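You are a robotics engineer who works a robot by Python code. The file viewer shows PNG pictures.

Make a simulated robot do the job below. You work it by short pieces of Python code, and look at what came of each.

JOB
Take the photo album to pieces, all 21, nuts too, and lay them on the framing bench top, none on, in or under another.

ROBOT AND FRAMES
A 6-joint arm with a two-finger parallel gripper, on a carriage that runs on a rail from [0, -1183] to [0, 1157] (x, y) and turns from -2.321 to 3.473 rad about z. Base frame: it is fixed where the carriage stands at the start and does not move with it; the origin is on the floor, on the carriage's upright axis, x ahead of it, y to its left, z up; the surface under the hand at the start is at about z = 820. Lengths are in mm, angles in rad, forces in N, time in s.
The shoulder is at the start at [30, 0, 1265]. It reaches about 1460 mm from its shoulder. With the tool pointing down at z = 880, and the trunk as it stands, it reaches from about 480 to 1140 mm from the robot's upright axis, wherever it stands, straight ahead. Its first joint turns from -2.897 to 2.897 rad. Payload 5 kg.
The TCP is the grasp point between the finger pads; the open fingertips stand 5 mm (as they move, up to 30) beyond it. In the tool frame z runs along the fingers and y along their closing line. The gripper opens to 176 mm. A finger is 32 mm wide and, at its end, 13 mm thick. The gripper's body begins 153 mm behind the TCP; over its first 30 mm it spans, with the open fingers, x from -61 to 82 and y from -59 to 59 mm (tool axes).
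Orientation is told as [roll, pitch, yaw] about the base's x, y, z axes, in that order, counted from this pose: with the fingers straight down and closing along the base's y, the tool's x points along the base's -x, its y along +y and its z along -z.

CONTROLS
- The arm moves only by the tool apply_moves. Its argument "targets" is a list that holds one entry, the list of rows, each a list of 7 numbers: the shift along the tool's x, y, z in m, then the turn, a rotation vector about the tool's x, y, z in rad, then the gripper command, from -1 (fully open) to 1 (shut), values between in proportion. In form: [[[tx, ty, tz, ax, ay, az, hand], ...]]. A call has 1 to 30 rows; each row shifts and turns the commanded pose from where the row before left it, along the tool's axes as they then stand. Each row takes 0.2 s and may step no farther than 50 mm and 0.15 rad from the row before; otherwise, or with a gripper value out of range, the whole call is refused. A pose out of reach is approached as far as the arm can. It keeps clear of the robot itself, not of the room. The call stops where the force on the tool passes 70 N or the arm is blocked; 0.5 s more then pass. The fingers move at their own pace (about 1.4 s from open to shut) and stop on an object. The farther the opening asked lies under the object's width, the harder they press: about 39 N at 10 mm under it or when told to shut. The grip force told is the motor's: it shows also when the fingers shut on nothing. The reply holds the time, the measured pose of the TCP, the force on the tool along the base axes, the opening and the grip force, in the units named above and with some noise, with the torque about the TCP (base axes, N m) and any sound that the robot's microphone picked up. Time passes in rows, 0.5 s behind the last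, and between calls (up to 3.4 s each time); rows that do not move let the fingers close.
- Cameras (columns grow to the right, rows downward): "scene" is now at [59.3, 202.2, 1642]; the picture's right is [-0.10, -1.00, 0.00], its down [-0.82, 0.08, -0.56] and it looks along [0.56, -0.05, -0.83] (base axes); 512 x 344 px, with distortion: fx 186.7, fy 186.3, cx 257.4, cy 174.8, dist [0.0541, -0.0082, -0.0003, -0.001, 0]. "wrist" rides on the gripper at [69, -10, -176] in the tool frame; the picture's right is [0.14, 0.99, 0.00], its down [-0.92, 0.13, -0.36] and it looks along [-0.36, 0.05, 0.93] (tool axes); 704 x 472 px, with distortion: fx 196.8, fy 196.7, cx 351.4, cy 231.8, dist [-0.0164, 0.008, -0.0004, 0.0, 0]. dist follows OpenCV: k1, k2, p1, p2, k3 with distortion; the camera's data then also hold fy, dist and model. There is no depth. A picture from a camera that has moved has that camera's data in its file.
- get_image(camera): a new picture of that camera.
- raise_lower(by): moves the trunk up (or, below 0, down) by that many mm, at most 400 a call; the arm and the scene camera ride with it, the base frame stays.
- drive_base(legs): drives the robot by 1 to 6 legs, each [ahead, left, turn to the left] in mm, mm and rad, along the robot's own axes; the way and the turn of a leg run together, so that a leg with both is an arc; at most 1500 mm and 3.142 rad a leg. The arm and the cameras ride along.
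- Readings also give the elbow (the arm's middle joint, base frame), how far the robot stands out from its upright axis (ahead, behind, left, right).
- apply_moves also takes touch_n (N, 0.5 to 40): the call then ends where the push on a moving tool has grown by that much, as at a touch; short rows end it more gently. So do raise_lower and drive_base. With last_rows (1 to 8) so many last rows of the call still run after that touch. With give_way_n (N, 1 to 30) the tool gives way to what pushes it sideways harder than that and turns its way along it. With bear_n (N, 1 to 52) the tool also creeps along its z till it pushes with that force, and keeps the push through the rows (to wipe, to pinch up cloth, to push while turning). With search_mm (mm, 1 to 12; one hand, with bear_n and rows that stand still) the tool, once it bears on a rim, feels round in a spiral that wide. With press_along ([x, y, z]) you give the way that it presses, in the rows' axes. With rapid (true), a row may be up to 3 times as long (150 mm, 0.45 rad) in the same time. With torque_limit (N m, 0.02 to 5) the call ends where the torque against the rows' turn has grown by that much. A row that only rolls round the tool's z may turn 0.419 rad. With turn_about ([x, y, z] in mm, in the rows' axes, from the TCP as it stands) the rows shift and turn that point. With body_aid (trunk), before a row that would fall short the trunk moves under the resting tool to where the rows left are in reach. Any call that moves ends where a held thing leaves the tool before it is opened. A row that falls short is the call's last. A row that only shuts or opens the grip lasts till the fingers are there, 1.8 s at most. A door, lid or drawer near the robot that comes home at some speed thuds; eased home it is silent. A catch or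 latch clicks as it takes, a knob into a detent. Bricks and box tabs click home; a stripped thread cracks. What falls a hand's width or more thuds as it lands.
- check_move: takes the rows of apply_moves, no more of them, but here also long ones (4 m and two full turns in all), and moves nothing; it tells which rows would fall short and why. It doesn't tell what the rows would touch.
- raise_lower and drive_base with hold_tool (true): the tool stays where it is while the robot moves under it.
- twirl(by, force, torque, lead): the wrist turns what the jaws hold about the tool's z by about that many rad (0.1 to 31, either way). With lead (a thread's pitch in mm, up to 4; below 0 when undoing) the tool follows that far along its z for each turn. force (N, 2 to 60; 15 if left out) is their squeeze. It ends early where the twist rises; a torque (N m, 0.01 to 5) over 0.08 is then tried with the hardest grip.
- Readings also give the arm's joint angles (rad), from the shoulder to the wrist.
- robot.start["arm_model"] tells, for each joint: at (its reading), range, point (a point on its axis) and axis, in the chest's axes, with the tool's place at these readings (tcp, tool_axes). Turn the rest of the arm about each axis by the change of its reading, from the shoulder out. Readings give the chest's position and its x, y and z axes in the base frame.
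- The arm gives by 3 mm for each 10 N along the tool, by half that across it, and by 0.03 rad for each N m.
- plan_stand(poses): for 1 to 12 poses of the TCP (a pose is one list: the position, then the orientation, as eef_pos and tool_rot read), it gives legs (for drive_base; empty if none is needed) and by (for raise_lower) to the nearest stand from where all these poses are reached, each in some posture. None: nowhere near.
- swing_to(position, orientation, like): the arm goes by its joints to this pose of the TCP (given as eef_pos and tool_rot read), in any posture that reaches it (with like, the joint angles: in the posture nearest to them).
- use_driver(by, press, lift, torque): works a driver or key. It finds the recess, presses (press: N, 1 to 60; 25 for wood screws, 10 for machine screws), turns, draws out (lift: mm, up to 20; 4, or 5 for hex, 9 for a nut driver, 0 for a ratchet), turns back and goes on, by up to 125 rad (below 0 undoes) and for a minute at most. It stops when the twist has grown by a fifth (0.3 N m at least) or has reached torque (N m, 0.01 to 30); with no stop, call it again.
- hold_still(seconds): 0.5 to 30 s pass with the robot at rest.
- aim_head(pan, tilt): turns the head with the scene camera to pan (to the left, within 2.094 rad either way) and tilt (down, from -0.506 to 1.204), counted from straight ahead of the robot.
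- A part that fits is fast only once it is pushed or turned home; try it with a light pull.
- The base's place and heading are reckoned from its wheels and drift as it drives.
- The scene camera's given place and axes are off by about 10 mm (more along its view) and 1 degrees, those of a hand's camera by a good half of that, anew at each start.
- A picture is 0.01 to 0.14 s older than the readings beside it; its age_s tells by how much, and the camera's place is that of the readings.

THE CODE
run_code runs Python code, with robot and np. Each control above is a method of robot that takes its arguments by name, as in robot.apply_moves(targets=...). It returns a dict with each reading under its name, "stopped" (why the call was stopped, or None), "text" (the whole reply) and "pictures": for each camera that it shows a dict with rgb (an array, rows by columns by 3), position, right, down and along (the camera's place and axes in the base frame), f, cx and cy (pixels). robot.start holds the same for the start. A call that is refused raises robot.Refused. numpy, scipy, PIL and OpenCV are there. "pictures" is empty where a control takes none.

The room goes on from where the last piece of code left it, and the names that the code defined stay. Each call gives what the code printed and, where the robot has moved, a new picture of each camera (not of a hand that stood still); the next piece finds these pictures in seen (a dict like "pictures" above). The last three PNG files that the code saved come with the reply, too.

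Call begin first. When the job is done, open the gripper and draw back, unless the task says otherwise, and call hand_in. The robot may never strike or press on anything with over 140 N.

Request:
begin()

```text
The code runs in /workdir/runs/start0.
t: 0.0
eef_pos: [666.8, -151.8, 1174.4]
tool_rot: [0.0, -0.001, 0.0]
force: [0.6, 0.0, -0.2]
wrist_torque: [0.0, 0.0, -0.01]
finger_gap: 175.7
finger_force: 0.1
joint angles: [0.234, 0.435, 0.0, 1.998, 0.0, 0.709, -0.234]
elbow: [335.4, -72.9, 1833.8]
trunk travel left (down, up): [-232.0, 118.0]
robot x, y, heading: [-2.4, -0.3, 0.005]
stands out: [733.0, 247.0, 1387.0, 1413.0]
chest position: [-0.9, -0.8, 1265.3]
chest axes: [[1.0, 0.0, 0.0], [0.0, 1.0, 0.0], [0.0, 0.0, 1.0]]
head pan, tilt: [-0.098, 0.974]
at 0 s; pictures: scene, wrist
```

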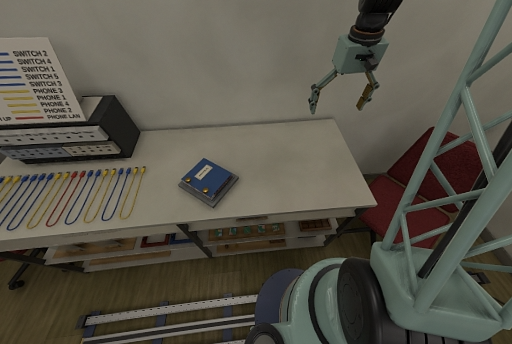

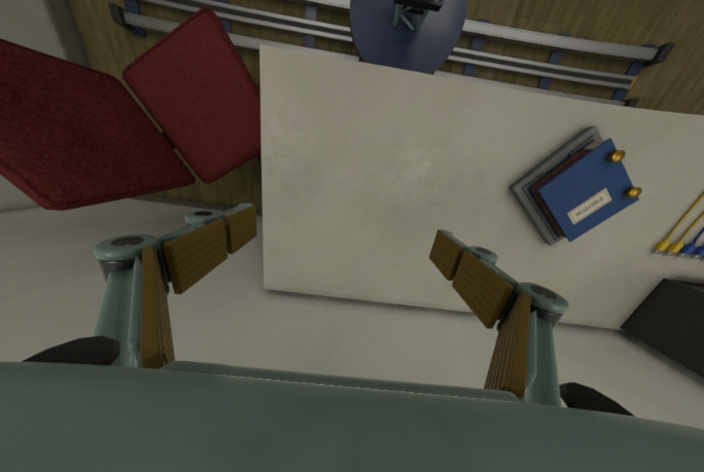

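```python
import pprint
s=robot.start
for k,v in s.items():
    if k!='pictures': print(k, ':', v)
for k,p in s['pictures'].items():
    print(k,{a:(b if a!='rgb' else b.shape) for a,b in p.items()})
from PIL import Image
im=Image.fromarray(s['pictures']['scene']['rgb']).resize((1536,1032),Image.LANCZOS); im.save('a.png')
im=Image.fromarray(s['pictures']['wrist']['rgb']).crop((480,100,704,300)).resize((1120,1000),Image.LANCZOS); im.save('b.png')
print([m for m in dir(robot) if not m.startswith('_')])
```

```text
stopped : None
text : t: 0.0
eef_pos: [666.8, -151.8, 1174.4]
tool_rot: [0.0, -0.001, 0.0]
force: [0.6, 0.0, -0.2]
wrist_torque: [0.0, 0.0, -0.01]
finger_gap: 175.7
finger_force: 0.1
joint angles: [0.234, 0.435, 0.0, 1.998, 0.0, 0.709, -0.234]
elbow: [335.4, -72.9, 1833.8]
trunk travel left (down, up): [-232.0, 118.0]
robot x, y, heading: [-2.4, -0.3, 0.005]
stands out: [733.0, 247.0, 1387.0, 1413.0]
chest position: [-0.9, -0.8, 1265.3]
chest axes: [[1.0, 0.0, 0.0], [0.0, 1.0, 0.0], [0.0, 0.0, 1.0]]
head pan, tilt: [-0.098, 0.974]
t : 0.0
eef_pos : [666.8, -151.8, 1174.4]
tool_rot : [0.0, -0.001, 0.0]
force : [0.6, 0.0, -0.2]
wrist_torque : [0.0, 0.0, -0.01]
finger_gap : 175.7
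finger_force : 0.1
joint angles : [0.234, 0.435, 0.0, 1.998, 0.0, 0.709, -0.234]
elbow : [335.4, -72.9, 1833.8]
trunk travel left (down, up) : [-232.0, 118.0]
robot x, y, heading : [-2.4, -0.3, 0.005]
stands out : [733.0, 247.0, 1387.0, 1413.0]
chest position : [-0.9, -0.8, 1265.3]
chest axes : [[1.0, 0.0, 0.0], [0.0, 1.0, 0.0], [0.0, 0.0, 1.0]]
head pan, tilt : [-0.098, 0.974]
arm_model : {'at': [0.23318, 0.43511, 0.0, 1.9984, -0.00017, 0.70808, -0.23318], 'range': [[-2.86234, 2.86234], [-1.46608, 2.05949], [0.0, 0.0], [0.03491, 2.56563], [-2.86234, 2.86234], [-2.00713, 2.00713], [-3.00197, 3.00197]], 'point': [[30.0, 0.0, -178.0], [30.0, 0.0, 0.0], [109.9, -19.0, 176.7], [336.1, -72.7, 570.1], [464.7, -103.2, 485.0], [667.0, -151.2, 242.0], [667.0, -151.2, 172.0]], 'axis': [[0.0, 0.0, -1.0], [0.231, 0.973, 0.0], [0.0, 0.0, 0.0], [0.231, 0.973, 0.0], [0.6327, -0.1502, -0.7597], [0.2309, 0.973, -0.0001], [-0.0001, 0.0, -1.0]], 'slides': [False, False, False, False, False, False, False], 'tcp': [667.0, -151.3, -91.0], 'tool_axes': [[-1.0, -0.0001, 0.0001], [-0.0001, 1.0, 0.0], [-0.0001, 0.0, -1.0]]}
scene {'position': array([  59.3,  202.2, 1642. ]), 'right': array([-0.0971, -0.9953,  0.    ]), 'down': array([-0.8234,  0.0804, -0.5618]), 'along': array([ 0.5591, -0.0546, -0.8273]), 'f': 186.7, 'cx': 257.4, 'cy': 174.8, 'fy': 186.3, 'dist': array([ 0.0541, -0.0082, -0.0003, -0.001 ,  0.    ]), 'model': 'radial', 'age_s': 0.048, 'rgb': (344, 512, 3)}
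wrist {'position': array([ 599.5, -161.7, 1350. ]), 'right': array([-1.386e-01,  9.904e-01,  4.000e-04]), 'down': array([0.9235, 0.1291, 0.3613]), 'along': array([ 0.3577,  0.0504, -0.9325]), 'f': 196.8, 'cx': 351.4, 'cy': 231.8, 'fy': 196.7, 'dist': array([-0.0164,  0.008 , -0.0004,  0.    ,  0.    ]), 'model': 'radial', 'age_s': 0.029, 'rgb': (472, 704, 3)}
['Refused', 'start']
at 0 s; pictures: a.png, b.png
```

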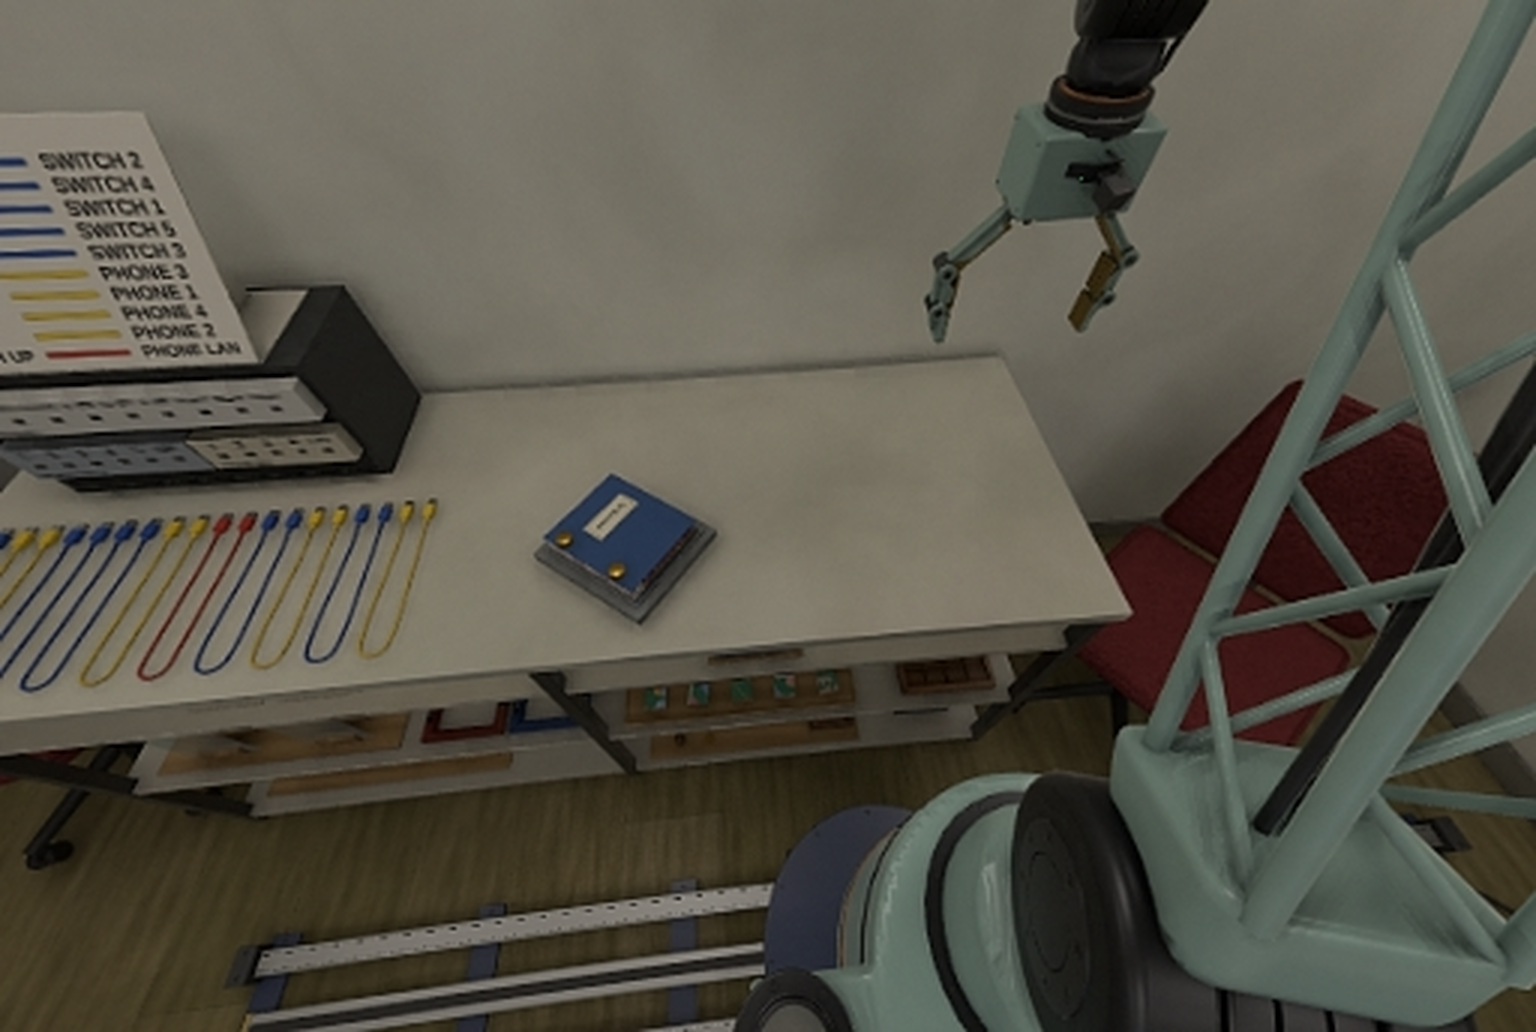

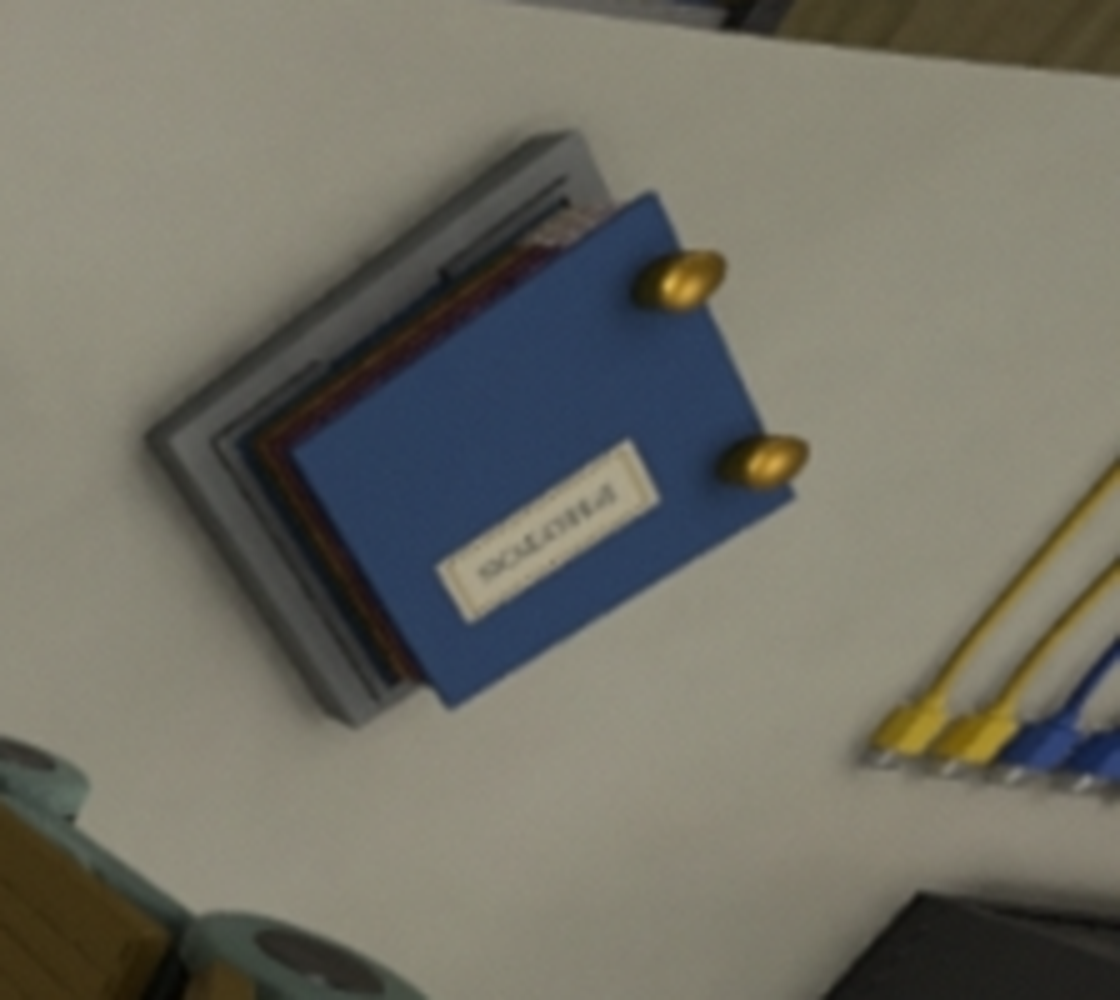

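```python
import cv2, time
from scipy.spatial.transform import Rotation as Rot
from PIL import Image, ImageDraw
R0=np.diag([-1.,1,-1])
def rpy2R(r): return Rot.from_euler('xyz',r).as_matrix()@R0
def R2rpy(R): return Rot.from_matrix(R@R0.T).as_euler('xyz')
def KK(p): return np.array([[p['f'],0,p['cx']],[0,p['fy'],p['cy']],[0,0,1.]])
def CR(p): return np.array([p['right'],p['down'],p['along']]).T
def ray(p,uv):
    uv=np.array(uv,float).reshape(-1,1,2)
    n=cv2.undistortPointsIter(uv,KK(p),np.array(p['dist']),None,None,(3,50,1e-9)).reshape(-1,2)
    d=np.c_[n,np.ones(len(n))]@CR(p).T
    return d/np.linalg.norm(d,axis=1)[:,None]
def onz(p,uv,z):
    d=ray(p,uv); o=np.array(p['position'])
    return o+d*((z-o[2])/d[:,2])[:,None]
def proj(p,P):
    P=np.array(P,float).reshape(-1,3)
    c=(P-np.array(p['position']))@CR(p)
    uv,_=cv2.projectPoints(c,np.zeros(3),np.zeros(3),KK(p),np.array(p['dist']))
    return uv.reshape(-1,2)
def tri(obs):
    A=np.zeros((3,3));b=np.zeros(3)
    for p,uv in obs:
        d=ray(p,uv)[0];M=np.eye(3)-np.outer(d,d);A+=M;b+=M@np.array(p['position'])
    X=np.linalg.solve(A,b)
    return X,[np.round(proj(p,X)[0]-uv,1) for p,uv in obs]
np.set_printoptions(precision=1,suppress=True,linewidth=150)
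S0=robot.start['pictures']['scene'];W0=robot.start['pictures']['wrist']
print(onz(S0,[(1000/3,355/3),(1131/3,613/3),(420/3,393/3),(0,720/3),(640/3,620/3),(716/3,535/3),(535/3,555/3),(433/3,503/3),(375/3,655/3),(395/3,470/3)],820))
print(onz(W0,[(260,44),(264,290),(621,328),(700,113)],820))
def w(u,v): return (480+u/5-0.4,100+v/5-0.4)
def s3(u,v): return (u/3-1/3,v/3-1/3)
for a,b in [((655,192),(638,593)),((292,450),(697,521)),((450,710),(612,474)),((795,495),(543,541)),((690,280),(617,571)),((770,460),(564,540))]:
    print(tri([(W0,w(*a)),(S0,s3(*b))]))
```

```text
[[1015.2 -394.8  820. ]
 [ 391.8 -397.8  820. ]
 [1010.3  835.8  820. ]
 [ 396.4 1218.5  820. ]
 [ 452.7  373.9  820. ]
 [ 602.   248.   820. ]
 [ 591.3  553.7  820. ]
 [ 719.5  746.   820. ]
 [ 436.8  761.7  820. ]
 [ 804.   831.1  820. ]]
[[ 406.8 -384.1  820. ]
 [1045.2 -388.4  820. ]
 [1034.8  869.7  820. ]
 [ 405.2  614.6  820. ]]
(array([480.6, 374.8, 881.5]), [array([-3.8, -4.1]), array([-1.6, -1.9])])
(array([605.5, 281.5, 878.6]), [array([-2.4, -3.1]), array([-1.1, -1.4])])
(array([720.5, 426.2, 879.9]), [array([-2.4, -3.1]), array([-0.9, -1.5])])
(array([593.7, 529.7, 875. ]), [array([-3.4, -3.3]), array([-1.1, -1.7])])
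(array([514.5, 404. , 890.2]), [array([-2.9, -2.9]), array([-1.1, -1.4])])
(array([581.3, 490.5, 888.4]), [array([-2.8, -2.8]), array([-0.9, -1.4])])
at 0 s; pictures: none, as the robot has not moved
```

```python
ST={'last':robot.start,'g':-1.0}
def upd(r):
    if 'eef_pos' in r: ST['last']=r
    return r
def cur():
    r=ST['last']; return np.array(r['eef_pos'],float), rpy2R(r['tool_rot'])
def rows_to(p0,Ra,p1,Rb,g,step=40,astep=0.12,nmin=1):
    rv=Rot.from_matrix(Ra.T@Rb).as_rotvec()
    n=int(max(nmin,np.ceil(np.linalg.norm(p1-p0)/step),np.ceil(np.linalg.norm(rv)/astep)))
    rows=[];R=Ra.copy();dR=Rot.from_rotvec(rv/n).as_matrix()
    for i in range(n):
        d=R.T@((p1-p0)/n)/1000
        rows.append([*map(float,d),*map(float,rv/n),float(g)])
        R=R@dR
    return rows
def brief(r):
    print('t',r.get('t'),'pos',r.get('eef_pos'),'rot',r.get('tool_rot'),'F',r.get('force'),'T',r.get('wrist_torque'),'gap',r.get('finger_gap'),'ff',r.get('finger_force'),'stop',r.get('stopped'), *[l for l in r['text'].split('\n') if 'sound' in l.lower() or 'heard' in l.lower()])
def act(rows,v=True,**kw):
    r=None
    for i in range(0,len(rows),30):
        r=upd(robot.apply_moves(targets=[rows[i:i+30]],**kw))
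        ST['g']=rows[min(i+29,len(rows)-1)][6]
        if r['stopped']: break
    if v: brief(r)
    return r
def move(p=None,R=None,g=None,step=40,astep=0.12,v=True,**kw):
    p0,Ra=cur()
    p=p0 if p is None else np.array(p,float)
    R=Ra if R is None else (rpy2R(R) if np.ndim(R)==1 else R)
    g=ST['g'] if g is None else g
    return act(rows_to(p0,Ra,p,R,g,step,astep),v=v,**kw)
def gcmd(gap): return float(np.clip(1-2*gap/176.,-1,1))
def pic(c='wrist'):
    r=robot.get_image(camera=c); return r['pictures'][c]
def show(p,name='a.png',box=None,scale=2,gain=1.0,gamma=1.0):
    a=p['rgb'].astype(float)/255
    a=np.clip((a*gain),0,1)**gamma
    im=Image.fromarray((a*255).astype(np.uint8))
    if box is not None: im=im.crop(tuple(int(b) for b in box))
    im=im.resize((int(im.width*scale),int(im.height*scale)),Image.BICUBIC); im.save(name); return im
print(robot.check_move(targets=[rows_to(*cur(),np.array([620,400,1000.]),rpy2R([0,0,0]),-1)])['text'])
r=move([620,400,1100],[0,0,0])
r=move([620,400,980],[0,0,0])
print(r['text'])
P1=pic(); show(P1,'a.png',(200,80,500,330),4,1.3)
```

```text
every row is in reach
t 3.5 pos [621.5, 400.8, 1102.0] rot [-0.006, -0.002, 0.001] F [0.3, -0.4, 0.1] T [0.03, 0.0, 0.01] gap 175.7 ff 0.1 stop None
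t 4.7 pos [618.5, 399.1, 980.7] rot [0.003, 0.009, 0.001] F [-0.1, -0.4, 1.3] T [0.07, -0.1, 0.0] gap 175.7 ff 0.1 stop None
t: 4.7
eef_pos: [618.5, 399.1, 980.7]
tool_rot: [0.003, 0.009, 0.001]
force: [-0.1, -0.4, 1.3]
wrist_torque: [0.07, -0.1, 0.0]
finger_gap: 175.7
finger_force: 0.1
joint angles: [-0.593, 0.735, 0.0, 1.957, 0.016, 0.456, 0.579]
elbow: [420.0, 262.3, 1717.9]
joints allow a turn about the tool's z of: [2.443, -3.491]
trunk travel left (down, up): [-232.0, 118.0]
robot x, y, heading: [-2.4, -0.3, 0.005]
stands out: [693.0, 247.0, 1387.0, 1413.0]
chest position: [-1.4, -1.2, 1265.4]
chest axes: [[1.0, 0.0001, 0.0004], [-0.0001, 1.0, 0.0003], [-0.0004, -0.0003, 1.0]]
head pan, tilt: [-0.098, 0.974]
at 5 s; pictures: scene, wrist, a.png
```

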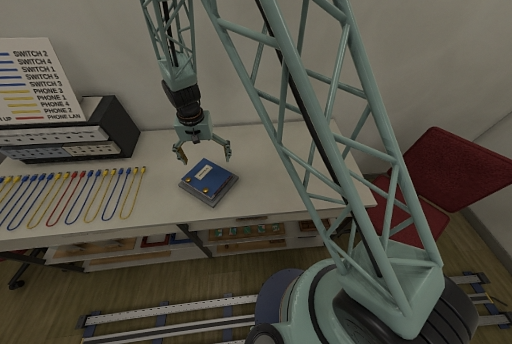

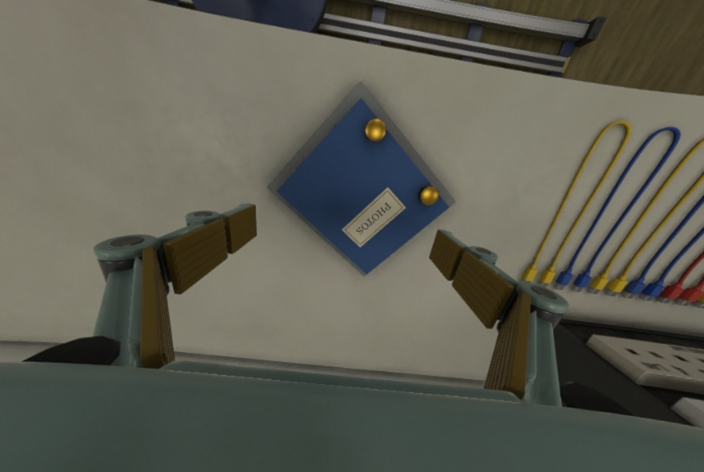

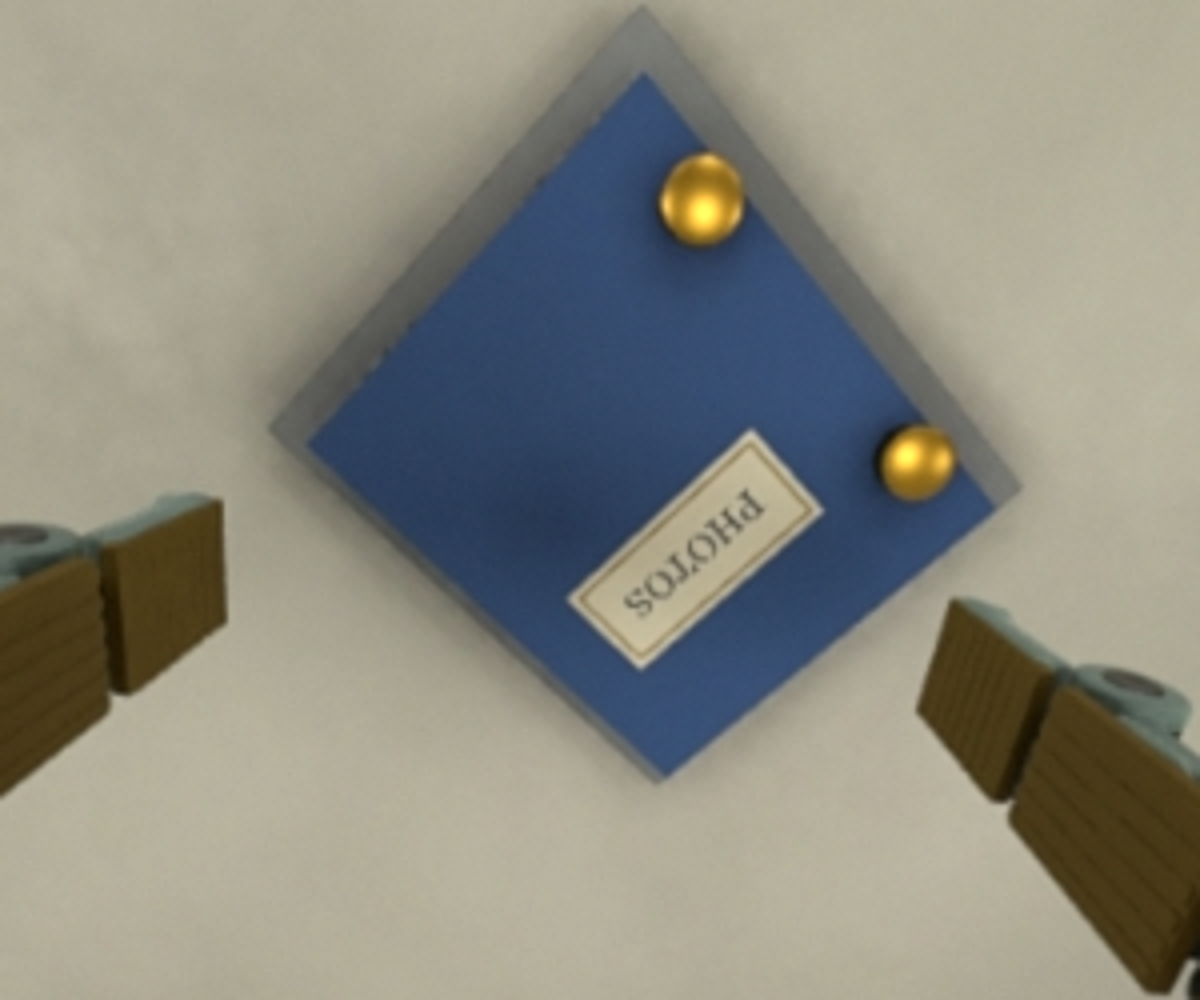

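```python
def vp(box,sc,u,v): return (box[0]+(u+0.5)/sc-0.5, box[1]+(v+0.5)/sc-0.5)
b=(200,80)
top=[vp(b,4,*q) for q in [(645,72),(307,442),(664,778),(996,508)]]
print(onz(P1,top,878)); print(onz(P1,[vp(b,4,*q) for q in [(643,4),(268,429),(659,785),(1021,488)]],840))
def toolR(yaw,tilt):
    # yaw: heading of tool's -x (away from the camera); tilt: fingers lean toward that heading
    return Rot.from_euler('z',yaw).as_matrix()@Rot.from_euler('y',-tilt).as_matrix()@R0
VIEWS=[]
def snap(tag=None):
    r=robot.get_image(camera='wrist'); p=r['pictures']['wrist']
    if 'eef_pos' in r: upd(r)
    p=dict(p); p['tcp'],p['R']=cur(); p['gap']=ST['last']['finger_gap']; p['tag']=tag
    VIEWS.append(p); return p
p=snap('top')
print(robot.get_image(camera='wrist').keys())
yaw=0.92
R=toolR(yaw,0.8); pos=np.array([545,320,900.])-R[:,2]*70
print(pos,R2rpy(R))
print(robot.check_move(targets=[rows_to(*cur(),pos,R,-1)])['text'])
R=toolR(yaw+1.57,0.8); pos=np.array([660,350,900.])-R[:,2]*70
print(robot.check_move(targets=[rows_to(*cur(),pos,R,-1)])['text'])
R=toolR(yaw-1.57,0.8); pos=np.array([530,450,900.])-R[:,2]*70
print(robot.check_move(targets=[rows_to(*cur(),pos,R,-1)])['text'])
```

```text
[[484.  393.2 878. ]
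 [609.2 293.1 878. ]
 [727.5 438.9 878. ]
 [599.2 539.6 878. ]]
[[455.6 390.  840. ]
 [613.9 264.5 840. ]
 [755.6 443.9 840. ]
 [596.2 567.7 840. ]]
dict_keys(['stopped', 'text', 'taken', 'pictures'])
[514.6 280.  948.8] [-0.  -0.8  0.9]
would fall short: row 8, 9, 10, 11 (row 8: joint 3 at its end (1 is at the shoulder); short by 9.0 mm and 0.052 rad; no clear posture reaches the last pose from here; it does with the tool turned by [-0.419, 0.314, 0.0] rad about the base axes; with body_aid the robot looks for a place from which the rows are in reach)
every row is in reach
every row is in reach
at 5 s; pictures: scene, wrist
```

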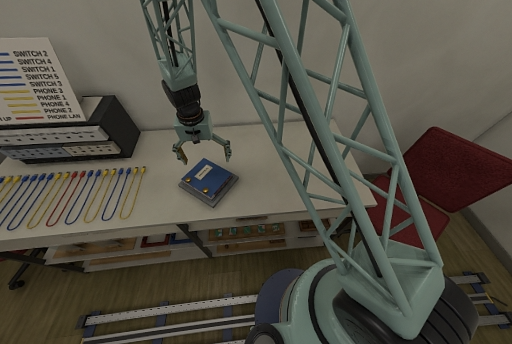

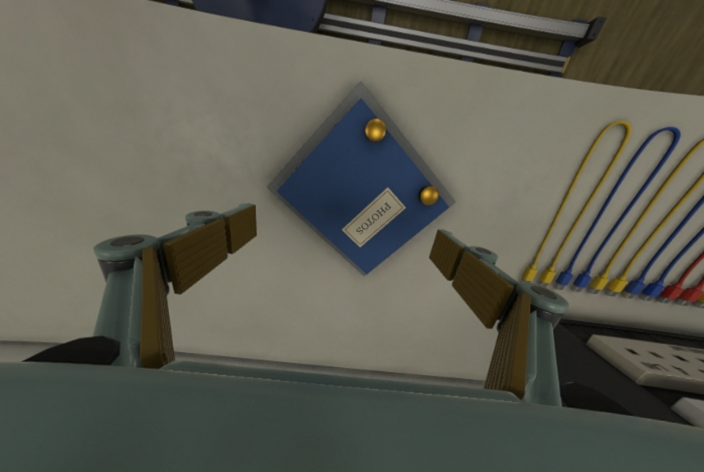

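```python
AY=0.895
R=toolR(AY+1.5708,0.8); pos=np.array([670,365,900.])-R[:,2]*75
move([660,360,1020],toolR(AY+1.5708,0.3))
r=move(pos,R); print(r['joint angles'])
p=snap('fore'); show(p,'a.png',(200,60,500,300),4,1.6,0.8)
```

```text
t 9.5 pos [659.9, 361.1, 1015.9] rot [-0.005, -0.297, 2.467] F [-0.3, -1.2, 0.4] T [-0.01, -0.02, -0.02] gap 175.7 ff 0.1 stop None
t 11.1 pos [714.9, 333.9, 953.4] rot [-0.002, -0.796, 2.47] F [0.7, 1.0, -0.3] T [-0.05, 0.14, 0.06] gap 175.7 ff 0.2 stop None
[-0.208, 1.049, 0.0, 1.492, 0.623, 1.244, -2.665]
at 11 s; pictures: scene, wrist, a.png
```

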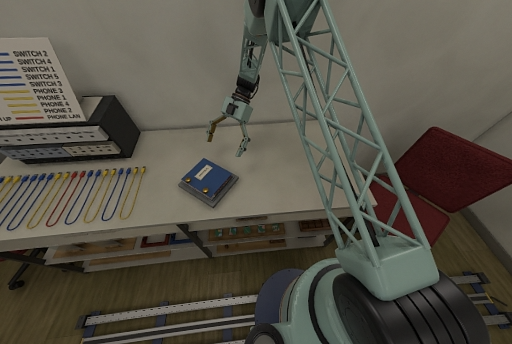

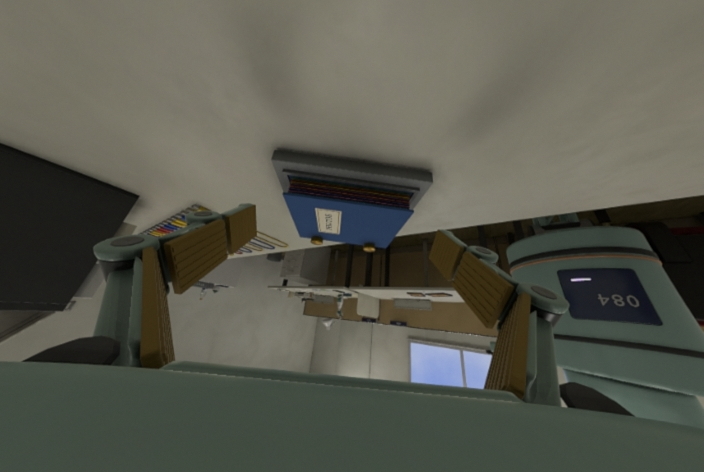

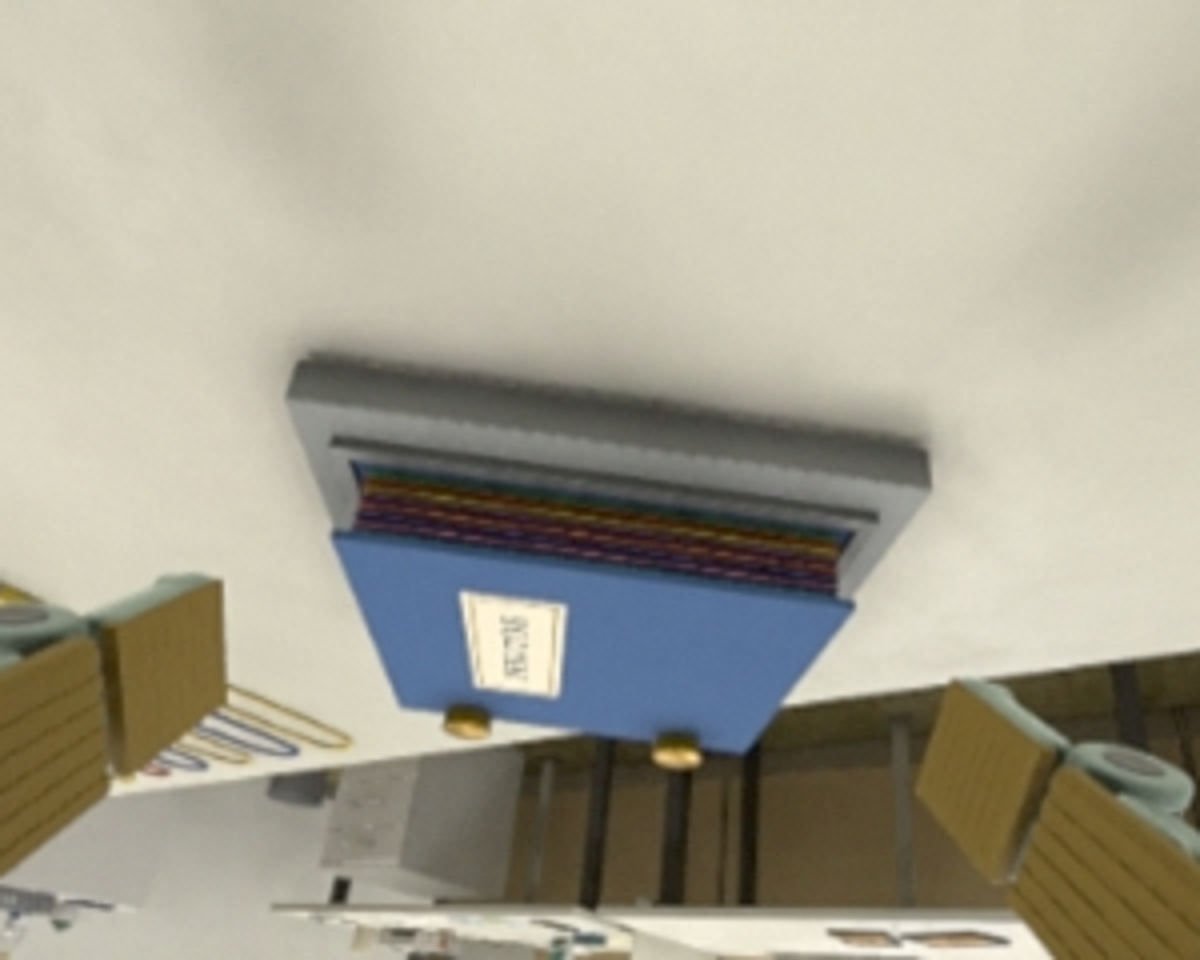

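```python
def showr(p,name='a.png',box=None,scale=4,gain=1.5,gamma=0.8):
    im=show(p,name,box,scale,gain,gamma).rotate(180); im.save(name)
def avgsnap(n=4,tag=None):
    ps=[robot.get_image(camera='wrist')['pictures']['wrist'] for i in range(n)]
    p=dict(ps[-1]); p['rgb']=np.mean([q['rgb'] for q in ps],0)
    for k in ['position','right','down','along']: p[k]=np.mean([q[k] for q in ps],0)
    p['tcp'],p['R']=cur(); p['gap']=ST['last']['finger_gap']; p['tag']=tag
    VIEWS.append(p); return p
U=np.array([np.cos(AY),np.sin(AY),0]); V=np.array([np.sin(AY),-np.cos(AY),0])  # U along spine, V spine -> fore edge
C0=np.array([605.,416,0])
R=toolR(AY+1.5708,1.15); 
pos=C0+V*50+[0,0,925]
print(robot.check_move(targets=[rows_to(*cur(),pos,R,-1)])['text'])
r=move(pos,R,step=20,astep=0.06); print(r['joint angles'])
p=avgsnap(4,'fore2'); showr(p,'a.png',(200,40,500,240),5,2.0,0.7)
```

```text
every row is in reach
t 12.6 pos [643.3, 382.9, 925.2] rot [0.013, -1.15, 2.45] F [0.4, 0.6, -1.4] T [-0.02, 0.05, 0.07] gap 175.7 ff 0.1 stop None
[-0.223, 1.194, 0.0, 1.482, 0.801, 1.461, -2.775]
at 13 s; pictures: scene, wrist, a.png
```

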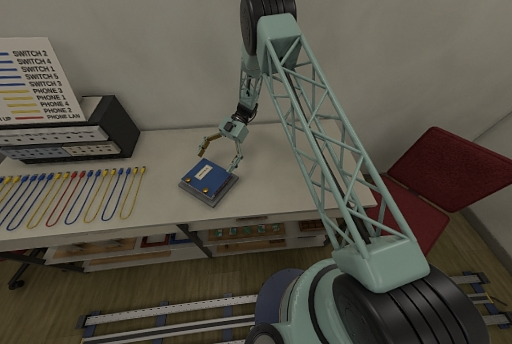

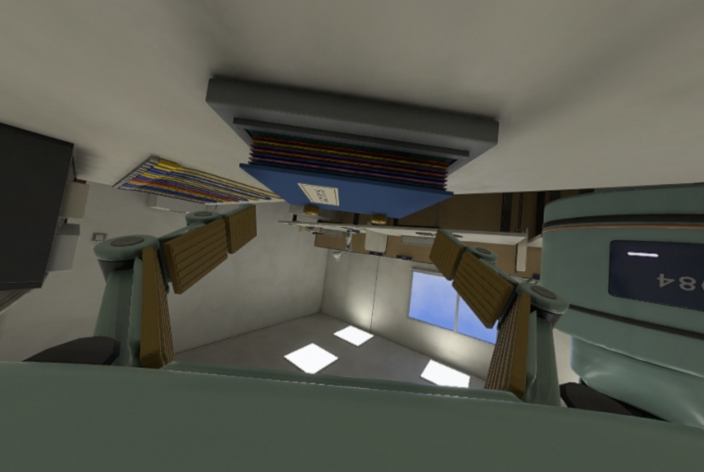

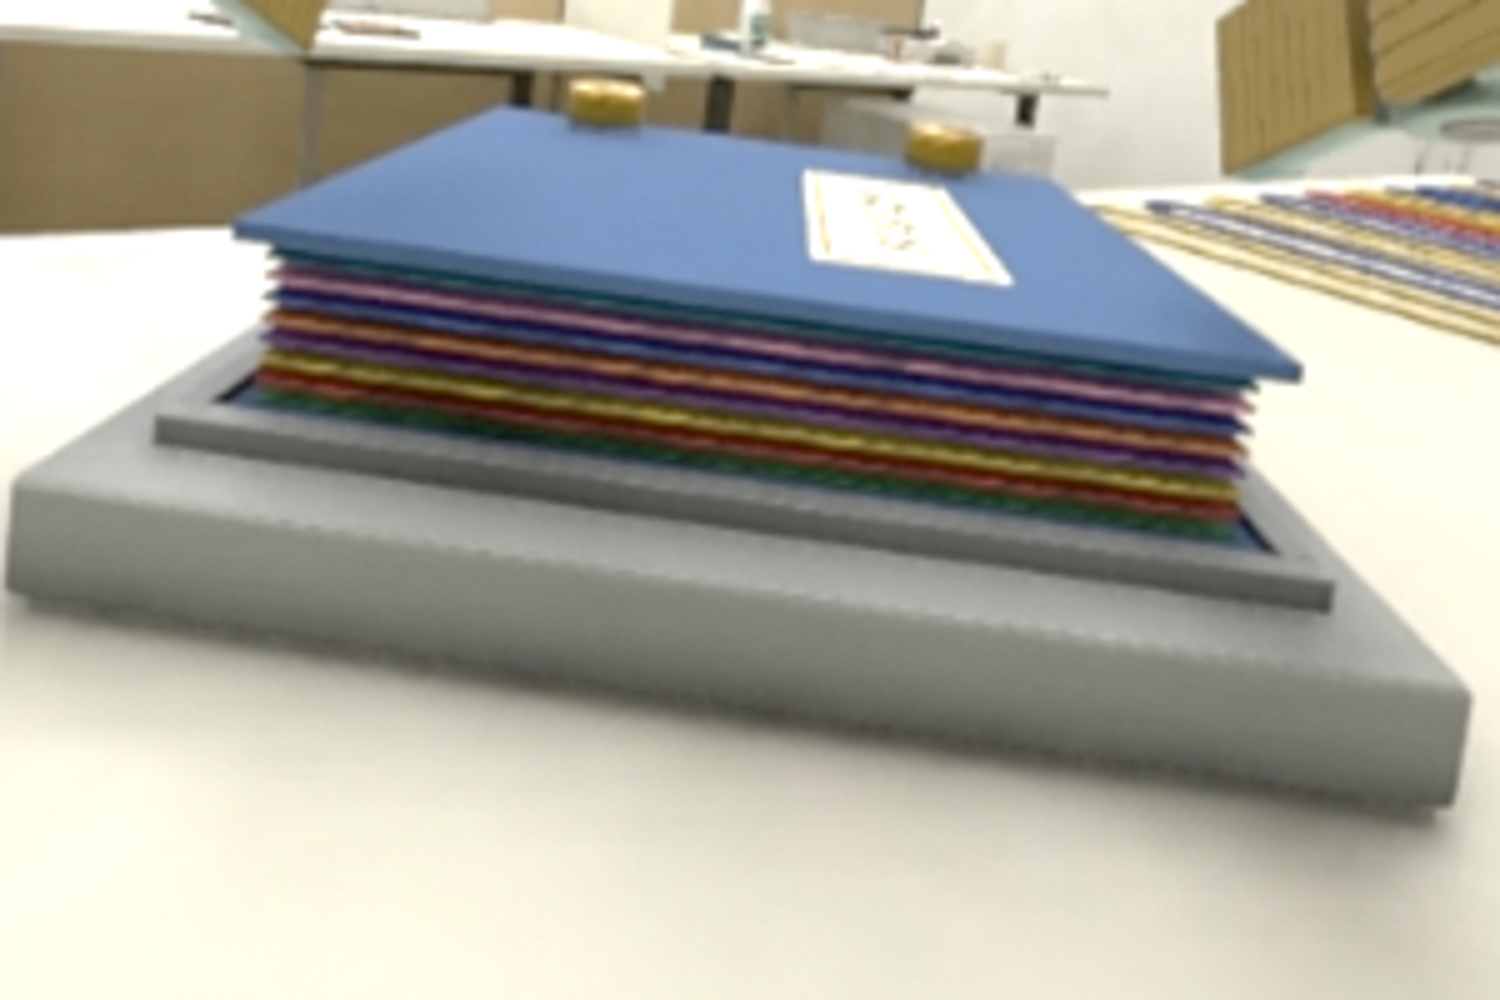

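```python
move([660,360,1000],toolR(AY+1.5708,0.5),step=25,astep=0.1)
move([620,400,1020],toolR(AY+1.0,0.0))
p=avgsnap(2,'t2')
move([620,420,1000],toolR(AY,0.0))
p=avgsnap(2,'t3')
move([600,420,1000],toolR(AY-1.5708,0.0))
p=avgsnap(2,'t4')
R=toolR(AY-1.5708,1.0); 
pos=C0-V*40+[0,0,940]
print(robot.check_move(targets=[rows_to(*cur(),pos,R,-1)])['text'])
```

```text
t 14.6 pos [657.7, 360.5, 1002.6] rot [-0.006, -0.501, 2.471] F [0.2, -0.5, 0.3] T [-0.03, -0.11, -0.05] gap 175.7 ff 0.1 stop None
t 16.5 pos [621.2, 398.1, 1018.5] rot [-0.001, -0.001, 1.888] F [0.6, 0.0, -0.6] T [0.06, 0.02, 0.03] gap 175.7 ff 0.0 stop None
t 18.7 pos [618.1, 420.3, 998.8] rot [0.0, 0.004, 0.894] F [0.8, -0.3, 0.2] T [0.0, 0.01, 0.01] gap 175.7 ff 0.0 stop None
t 22.0 pos [601.1, 419.5, 999.0] rot [-0.001, 0.0, -0.674] F [-0.8, 0.4, -0.7] T [-0.04, 0.05, 0.01] gap 175.7 ff 0.0 stop None
every row is in reach
at 22 s; pictures: scene, wrist
```

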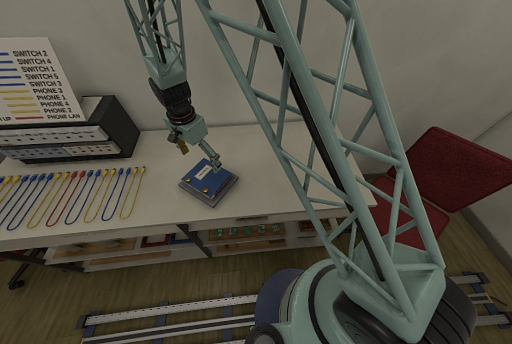

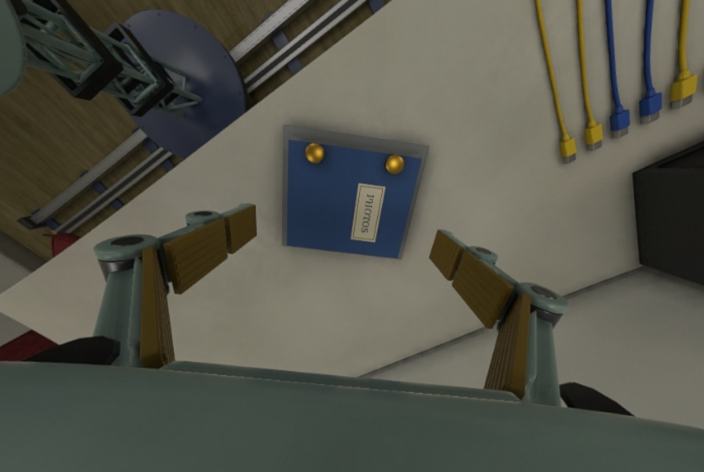

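```python
r=move(pos,R,step=20,astep=0.08); print(r['joint angles'],r['elbow'])
p=avgsnap(4,'spine'); showr(p,'a.png',(200,40,500,240),5,2.0,0.7)
```

```text
t 25.0 pos [574.3, 442.4, 941.9] rot [0.01, -0.998, -0.68] F [0.9, -0.7, 0.1] T [0.0, 0.05, -0.05] gap 175.7 ff 0.1 stop None
[-1.087, 1.0, 0.0, 1.969, -1.283, 1.038, 2.95] [295.8, 507.8, 1578.4]
at 25 s; pictures: scene, wrist, a.png
```

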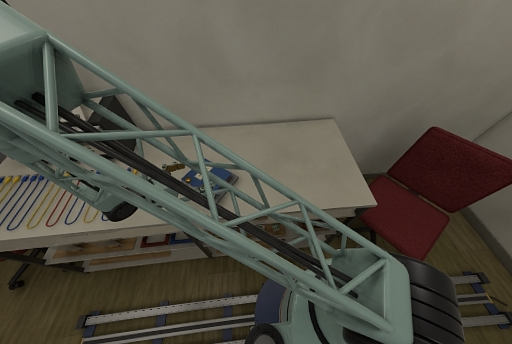

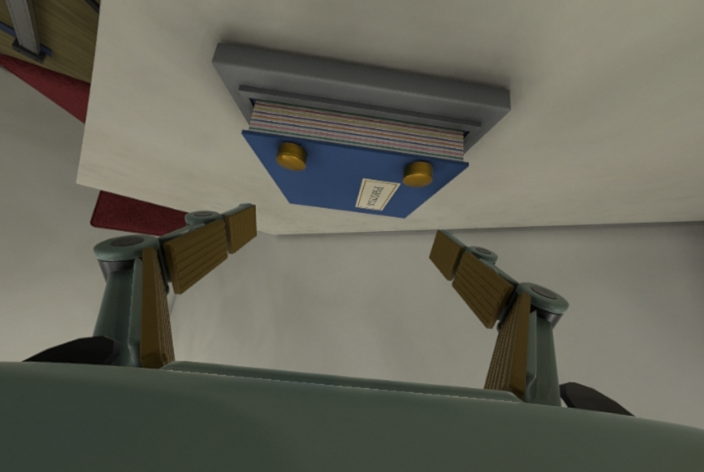

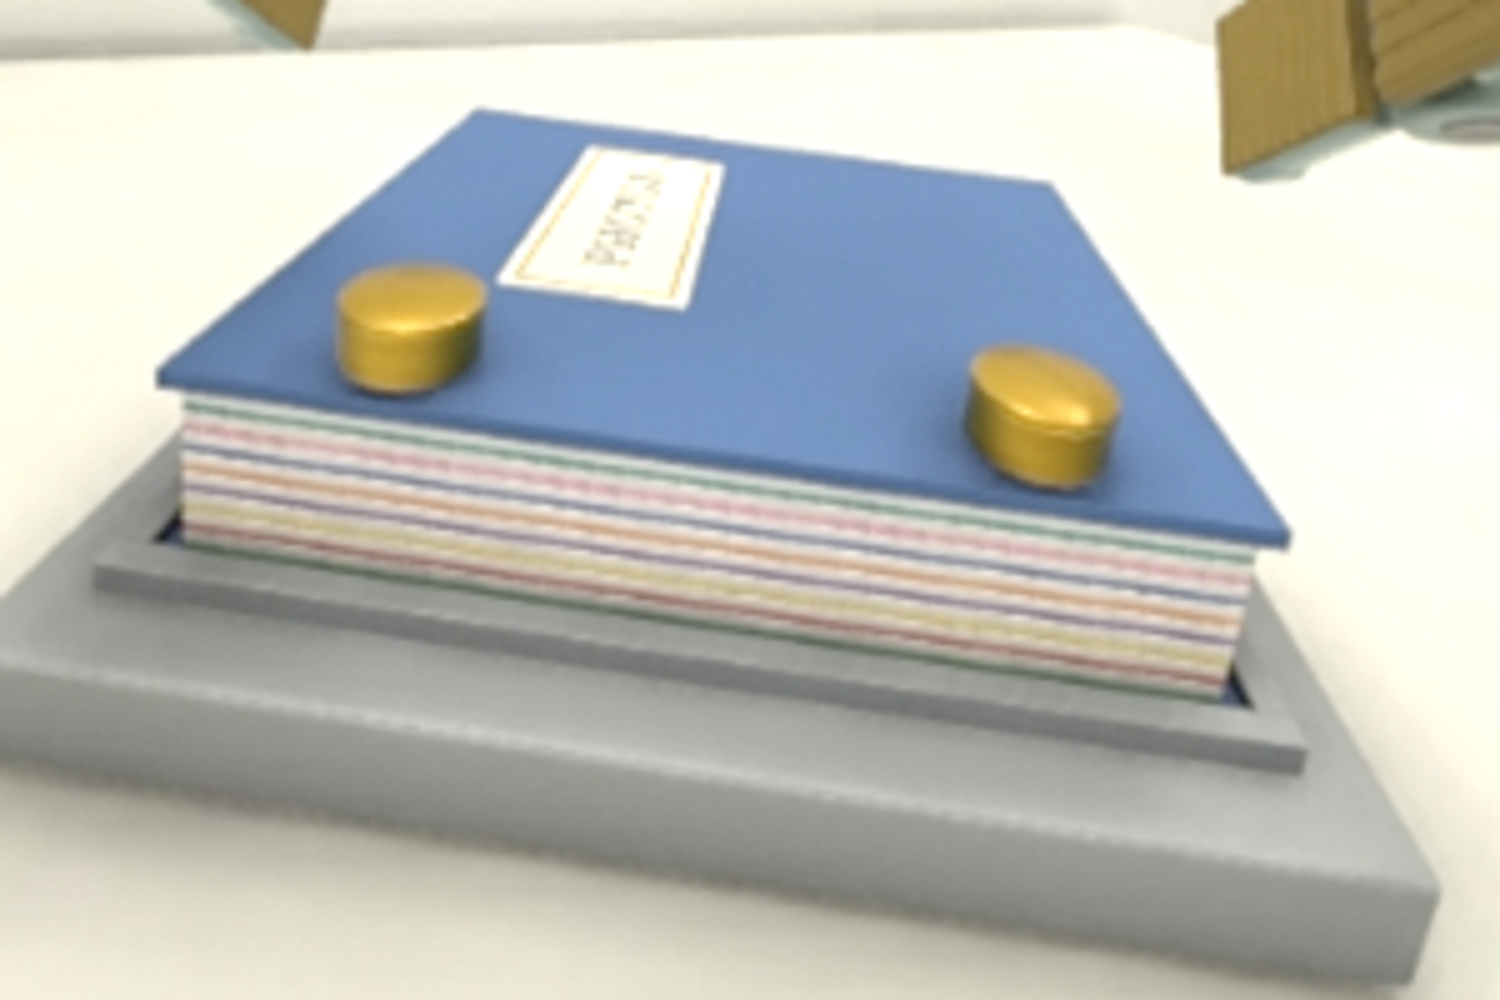

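```python
move([600,420,1000],toolR(AY-1.5708,0.0),step=20,astep=0.1)
move([585,400,950],toolR(AY-0.8,0.0))
p=avgsnap(3,'t5')
move([640,400,950],toolR(AY+0.8,0.0))
p=avgsnap(3,'t6')
move([605,416,950],toolR(AY,0.0))
p=avgsnap(3,'t7')
for p in VIEWS:
    Rc=p['R'].T@CR(p); tc=p['R'].T@(p['position']-p['tcp'])
    print(p['tag'],tc,np.round(Rot.from_matrix(Rc).as_rotvec(),4).tolist())
cov=np.array([[484.,393.2,878],[609.2,293.1,878],[727.5,438.9,878],[599.2,539.6,878]])
ims=[]
for p in VIEWS:
    uv=proj(p,cov); c=uv.mean(0)
    box=(int(c[0]-125),int(c[1]-110),int(c[0]+125),int(c[1]+110))
    im=show(p,'t.png',box,2,1.4,0.9); d=ImageDraw.Draw(im)
    for q in uv:
        x,y=(q-box[:2]+0.5)*2; d.ellipse((x-2,y-2,x+2,y+2),fill='red')
    d.text((5,5),p['tag'],fill='red'); ims.append(im)
def tile(ims,n,name):
    w,h=ims[0].size; T=Image.new('RGB',(w*n,h*((len(ims)+n-1)//n)))
    for i,im in enumerate(ims): T.paste(im,((i%n)*w,(i//n)*h))
    T.save(name)
tile(ims,4,'a.png')
import os; os.remove('t.png')
```

```text
t 27.5 pos [600.3, 419.3, 1000.0] rot [-0.003, -0.006, -0.673] F [0.5, 0.1, -0.4] T [-0.01, 0.02, 0.03] gap 175.7 ff 0.1 stop None
t 29.4 pos [583.8, 401.1, 948.9] rot [0.0, 0.003, 0.097] F [-0.9, 0.3, 0.3] T [-0.02, -0.05, -0.02] gap 175.7 ff 0.1 stop None
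t 32.6 pos [641.6, 399.2, 949.7] rot [0.005, 0.0, 1.696] F [-0.1, -1.0, 0.9] T [0.0, 0.04, 0.0] gap 175.7 ff 0.1 stop None
t 34.5 pos [603.0, 414.9, 950.6] rot [-0.006, -0.007, 0.887] F [-0.2, -0.9, -0.3] T [0.02, 0.0, 0.02] gap 175.7 ff 0.0 stop None
top [  67.8   -8.6 -174.2] [-0.3058, -0.2667, 1.417]
fore [  71.1   -9.9 -176.6] [-0.3052, -0.2683, 1.4135]
fore2 [  70.7   -9.6 -177.5] [-0.3072, -0.2636, 1.4158]
t2 [  69.3  -10.6 -174.1] [-0.3033, -0.2658, 1.4146]
t3 [  68.1  -13.1 -176.7] [-0.3041, -0.2658, 1.4144]
t4 [  68.1   -8.  -175.3] [-0.3044, -0.2665, 1.4132]
spine [  69.5   -8.5 -174.9] [-0.3051, -0.2659, 1.4137]
t5 [  68.   -10.7 -175.7] [-0.3043, -0.2632, 1.4149]
t6 [  69.   -11.7 -175. ] [-0.3036, -0.266, 1.4143]
t7 [  68.2  -10.5 -177. ] [-0.3052, -0.2646, 1.4164]
at 34 s; pictures: scene, wrist, a.png
```

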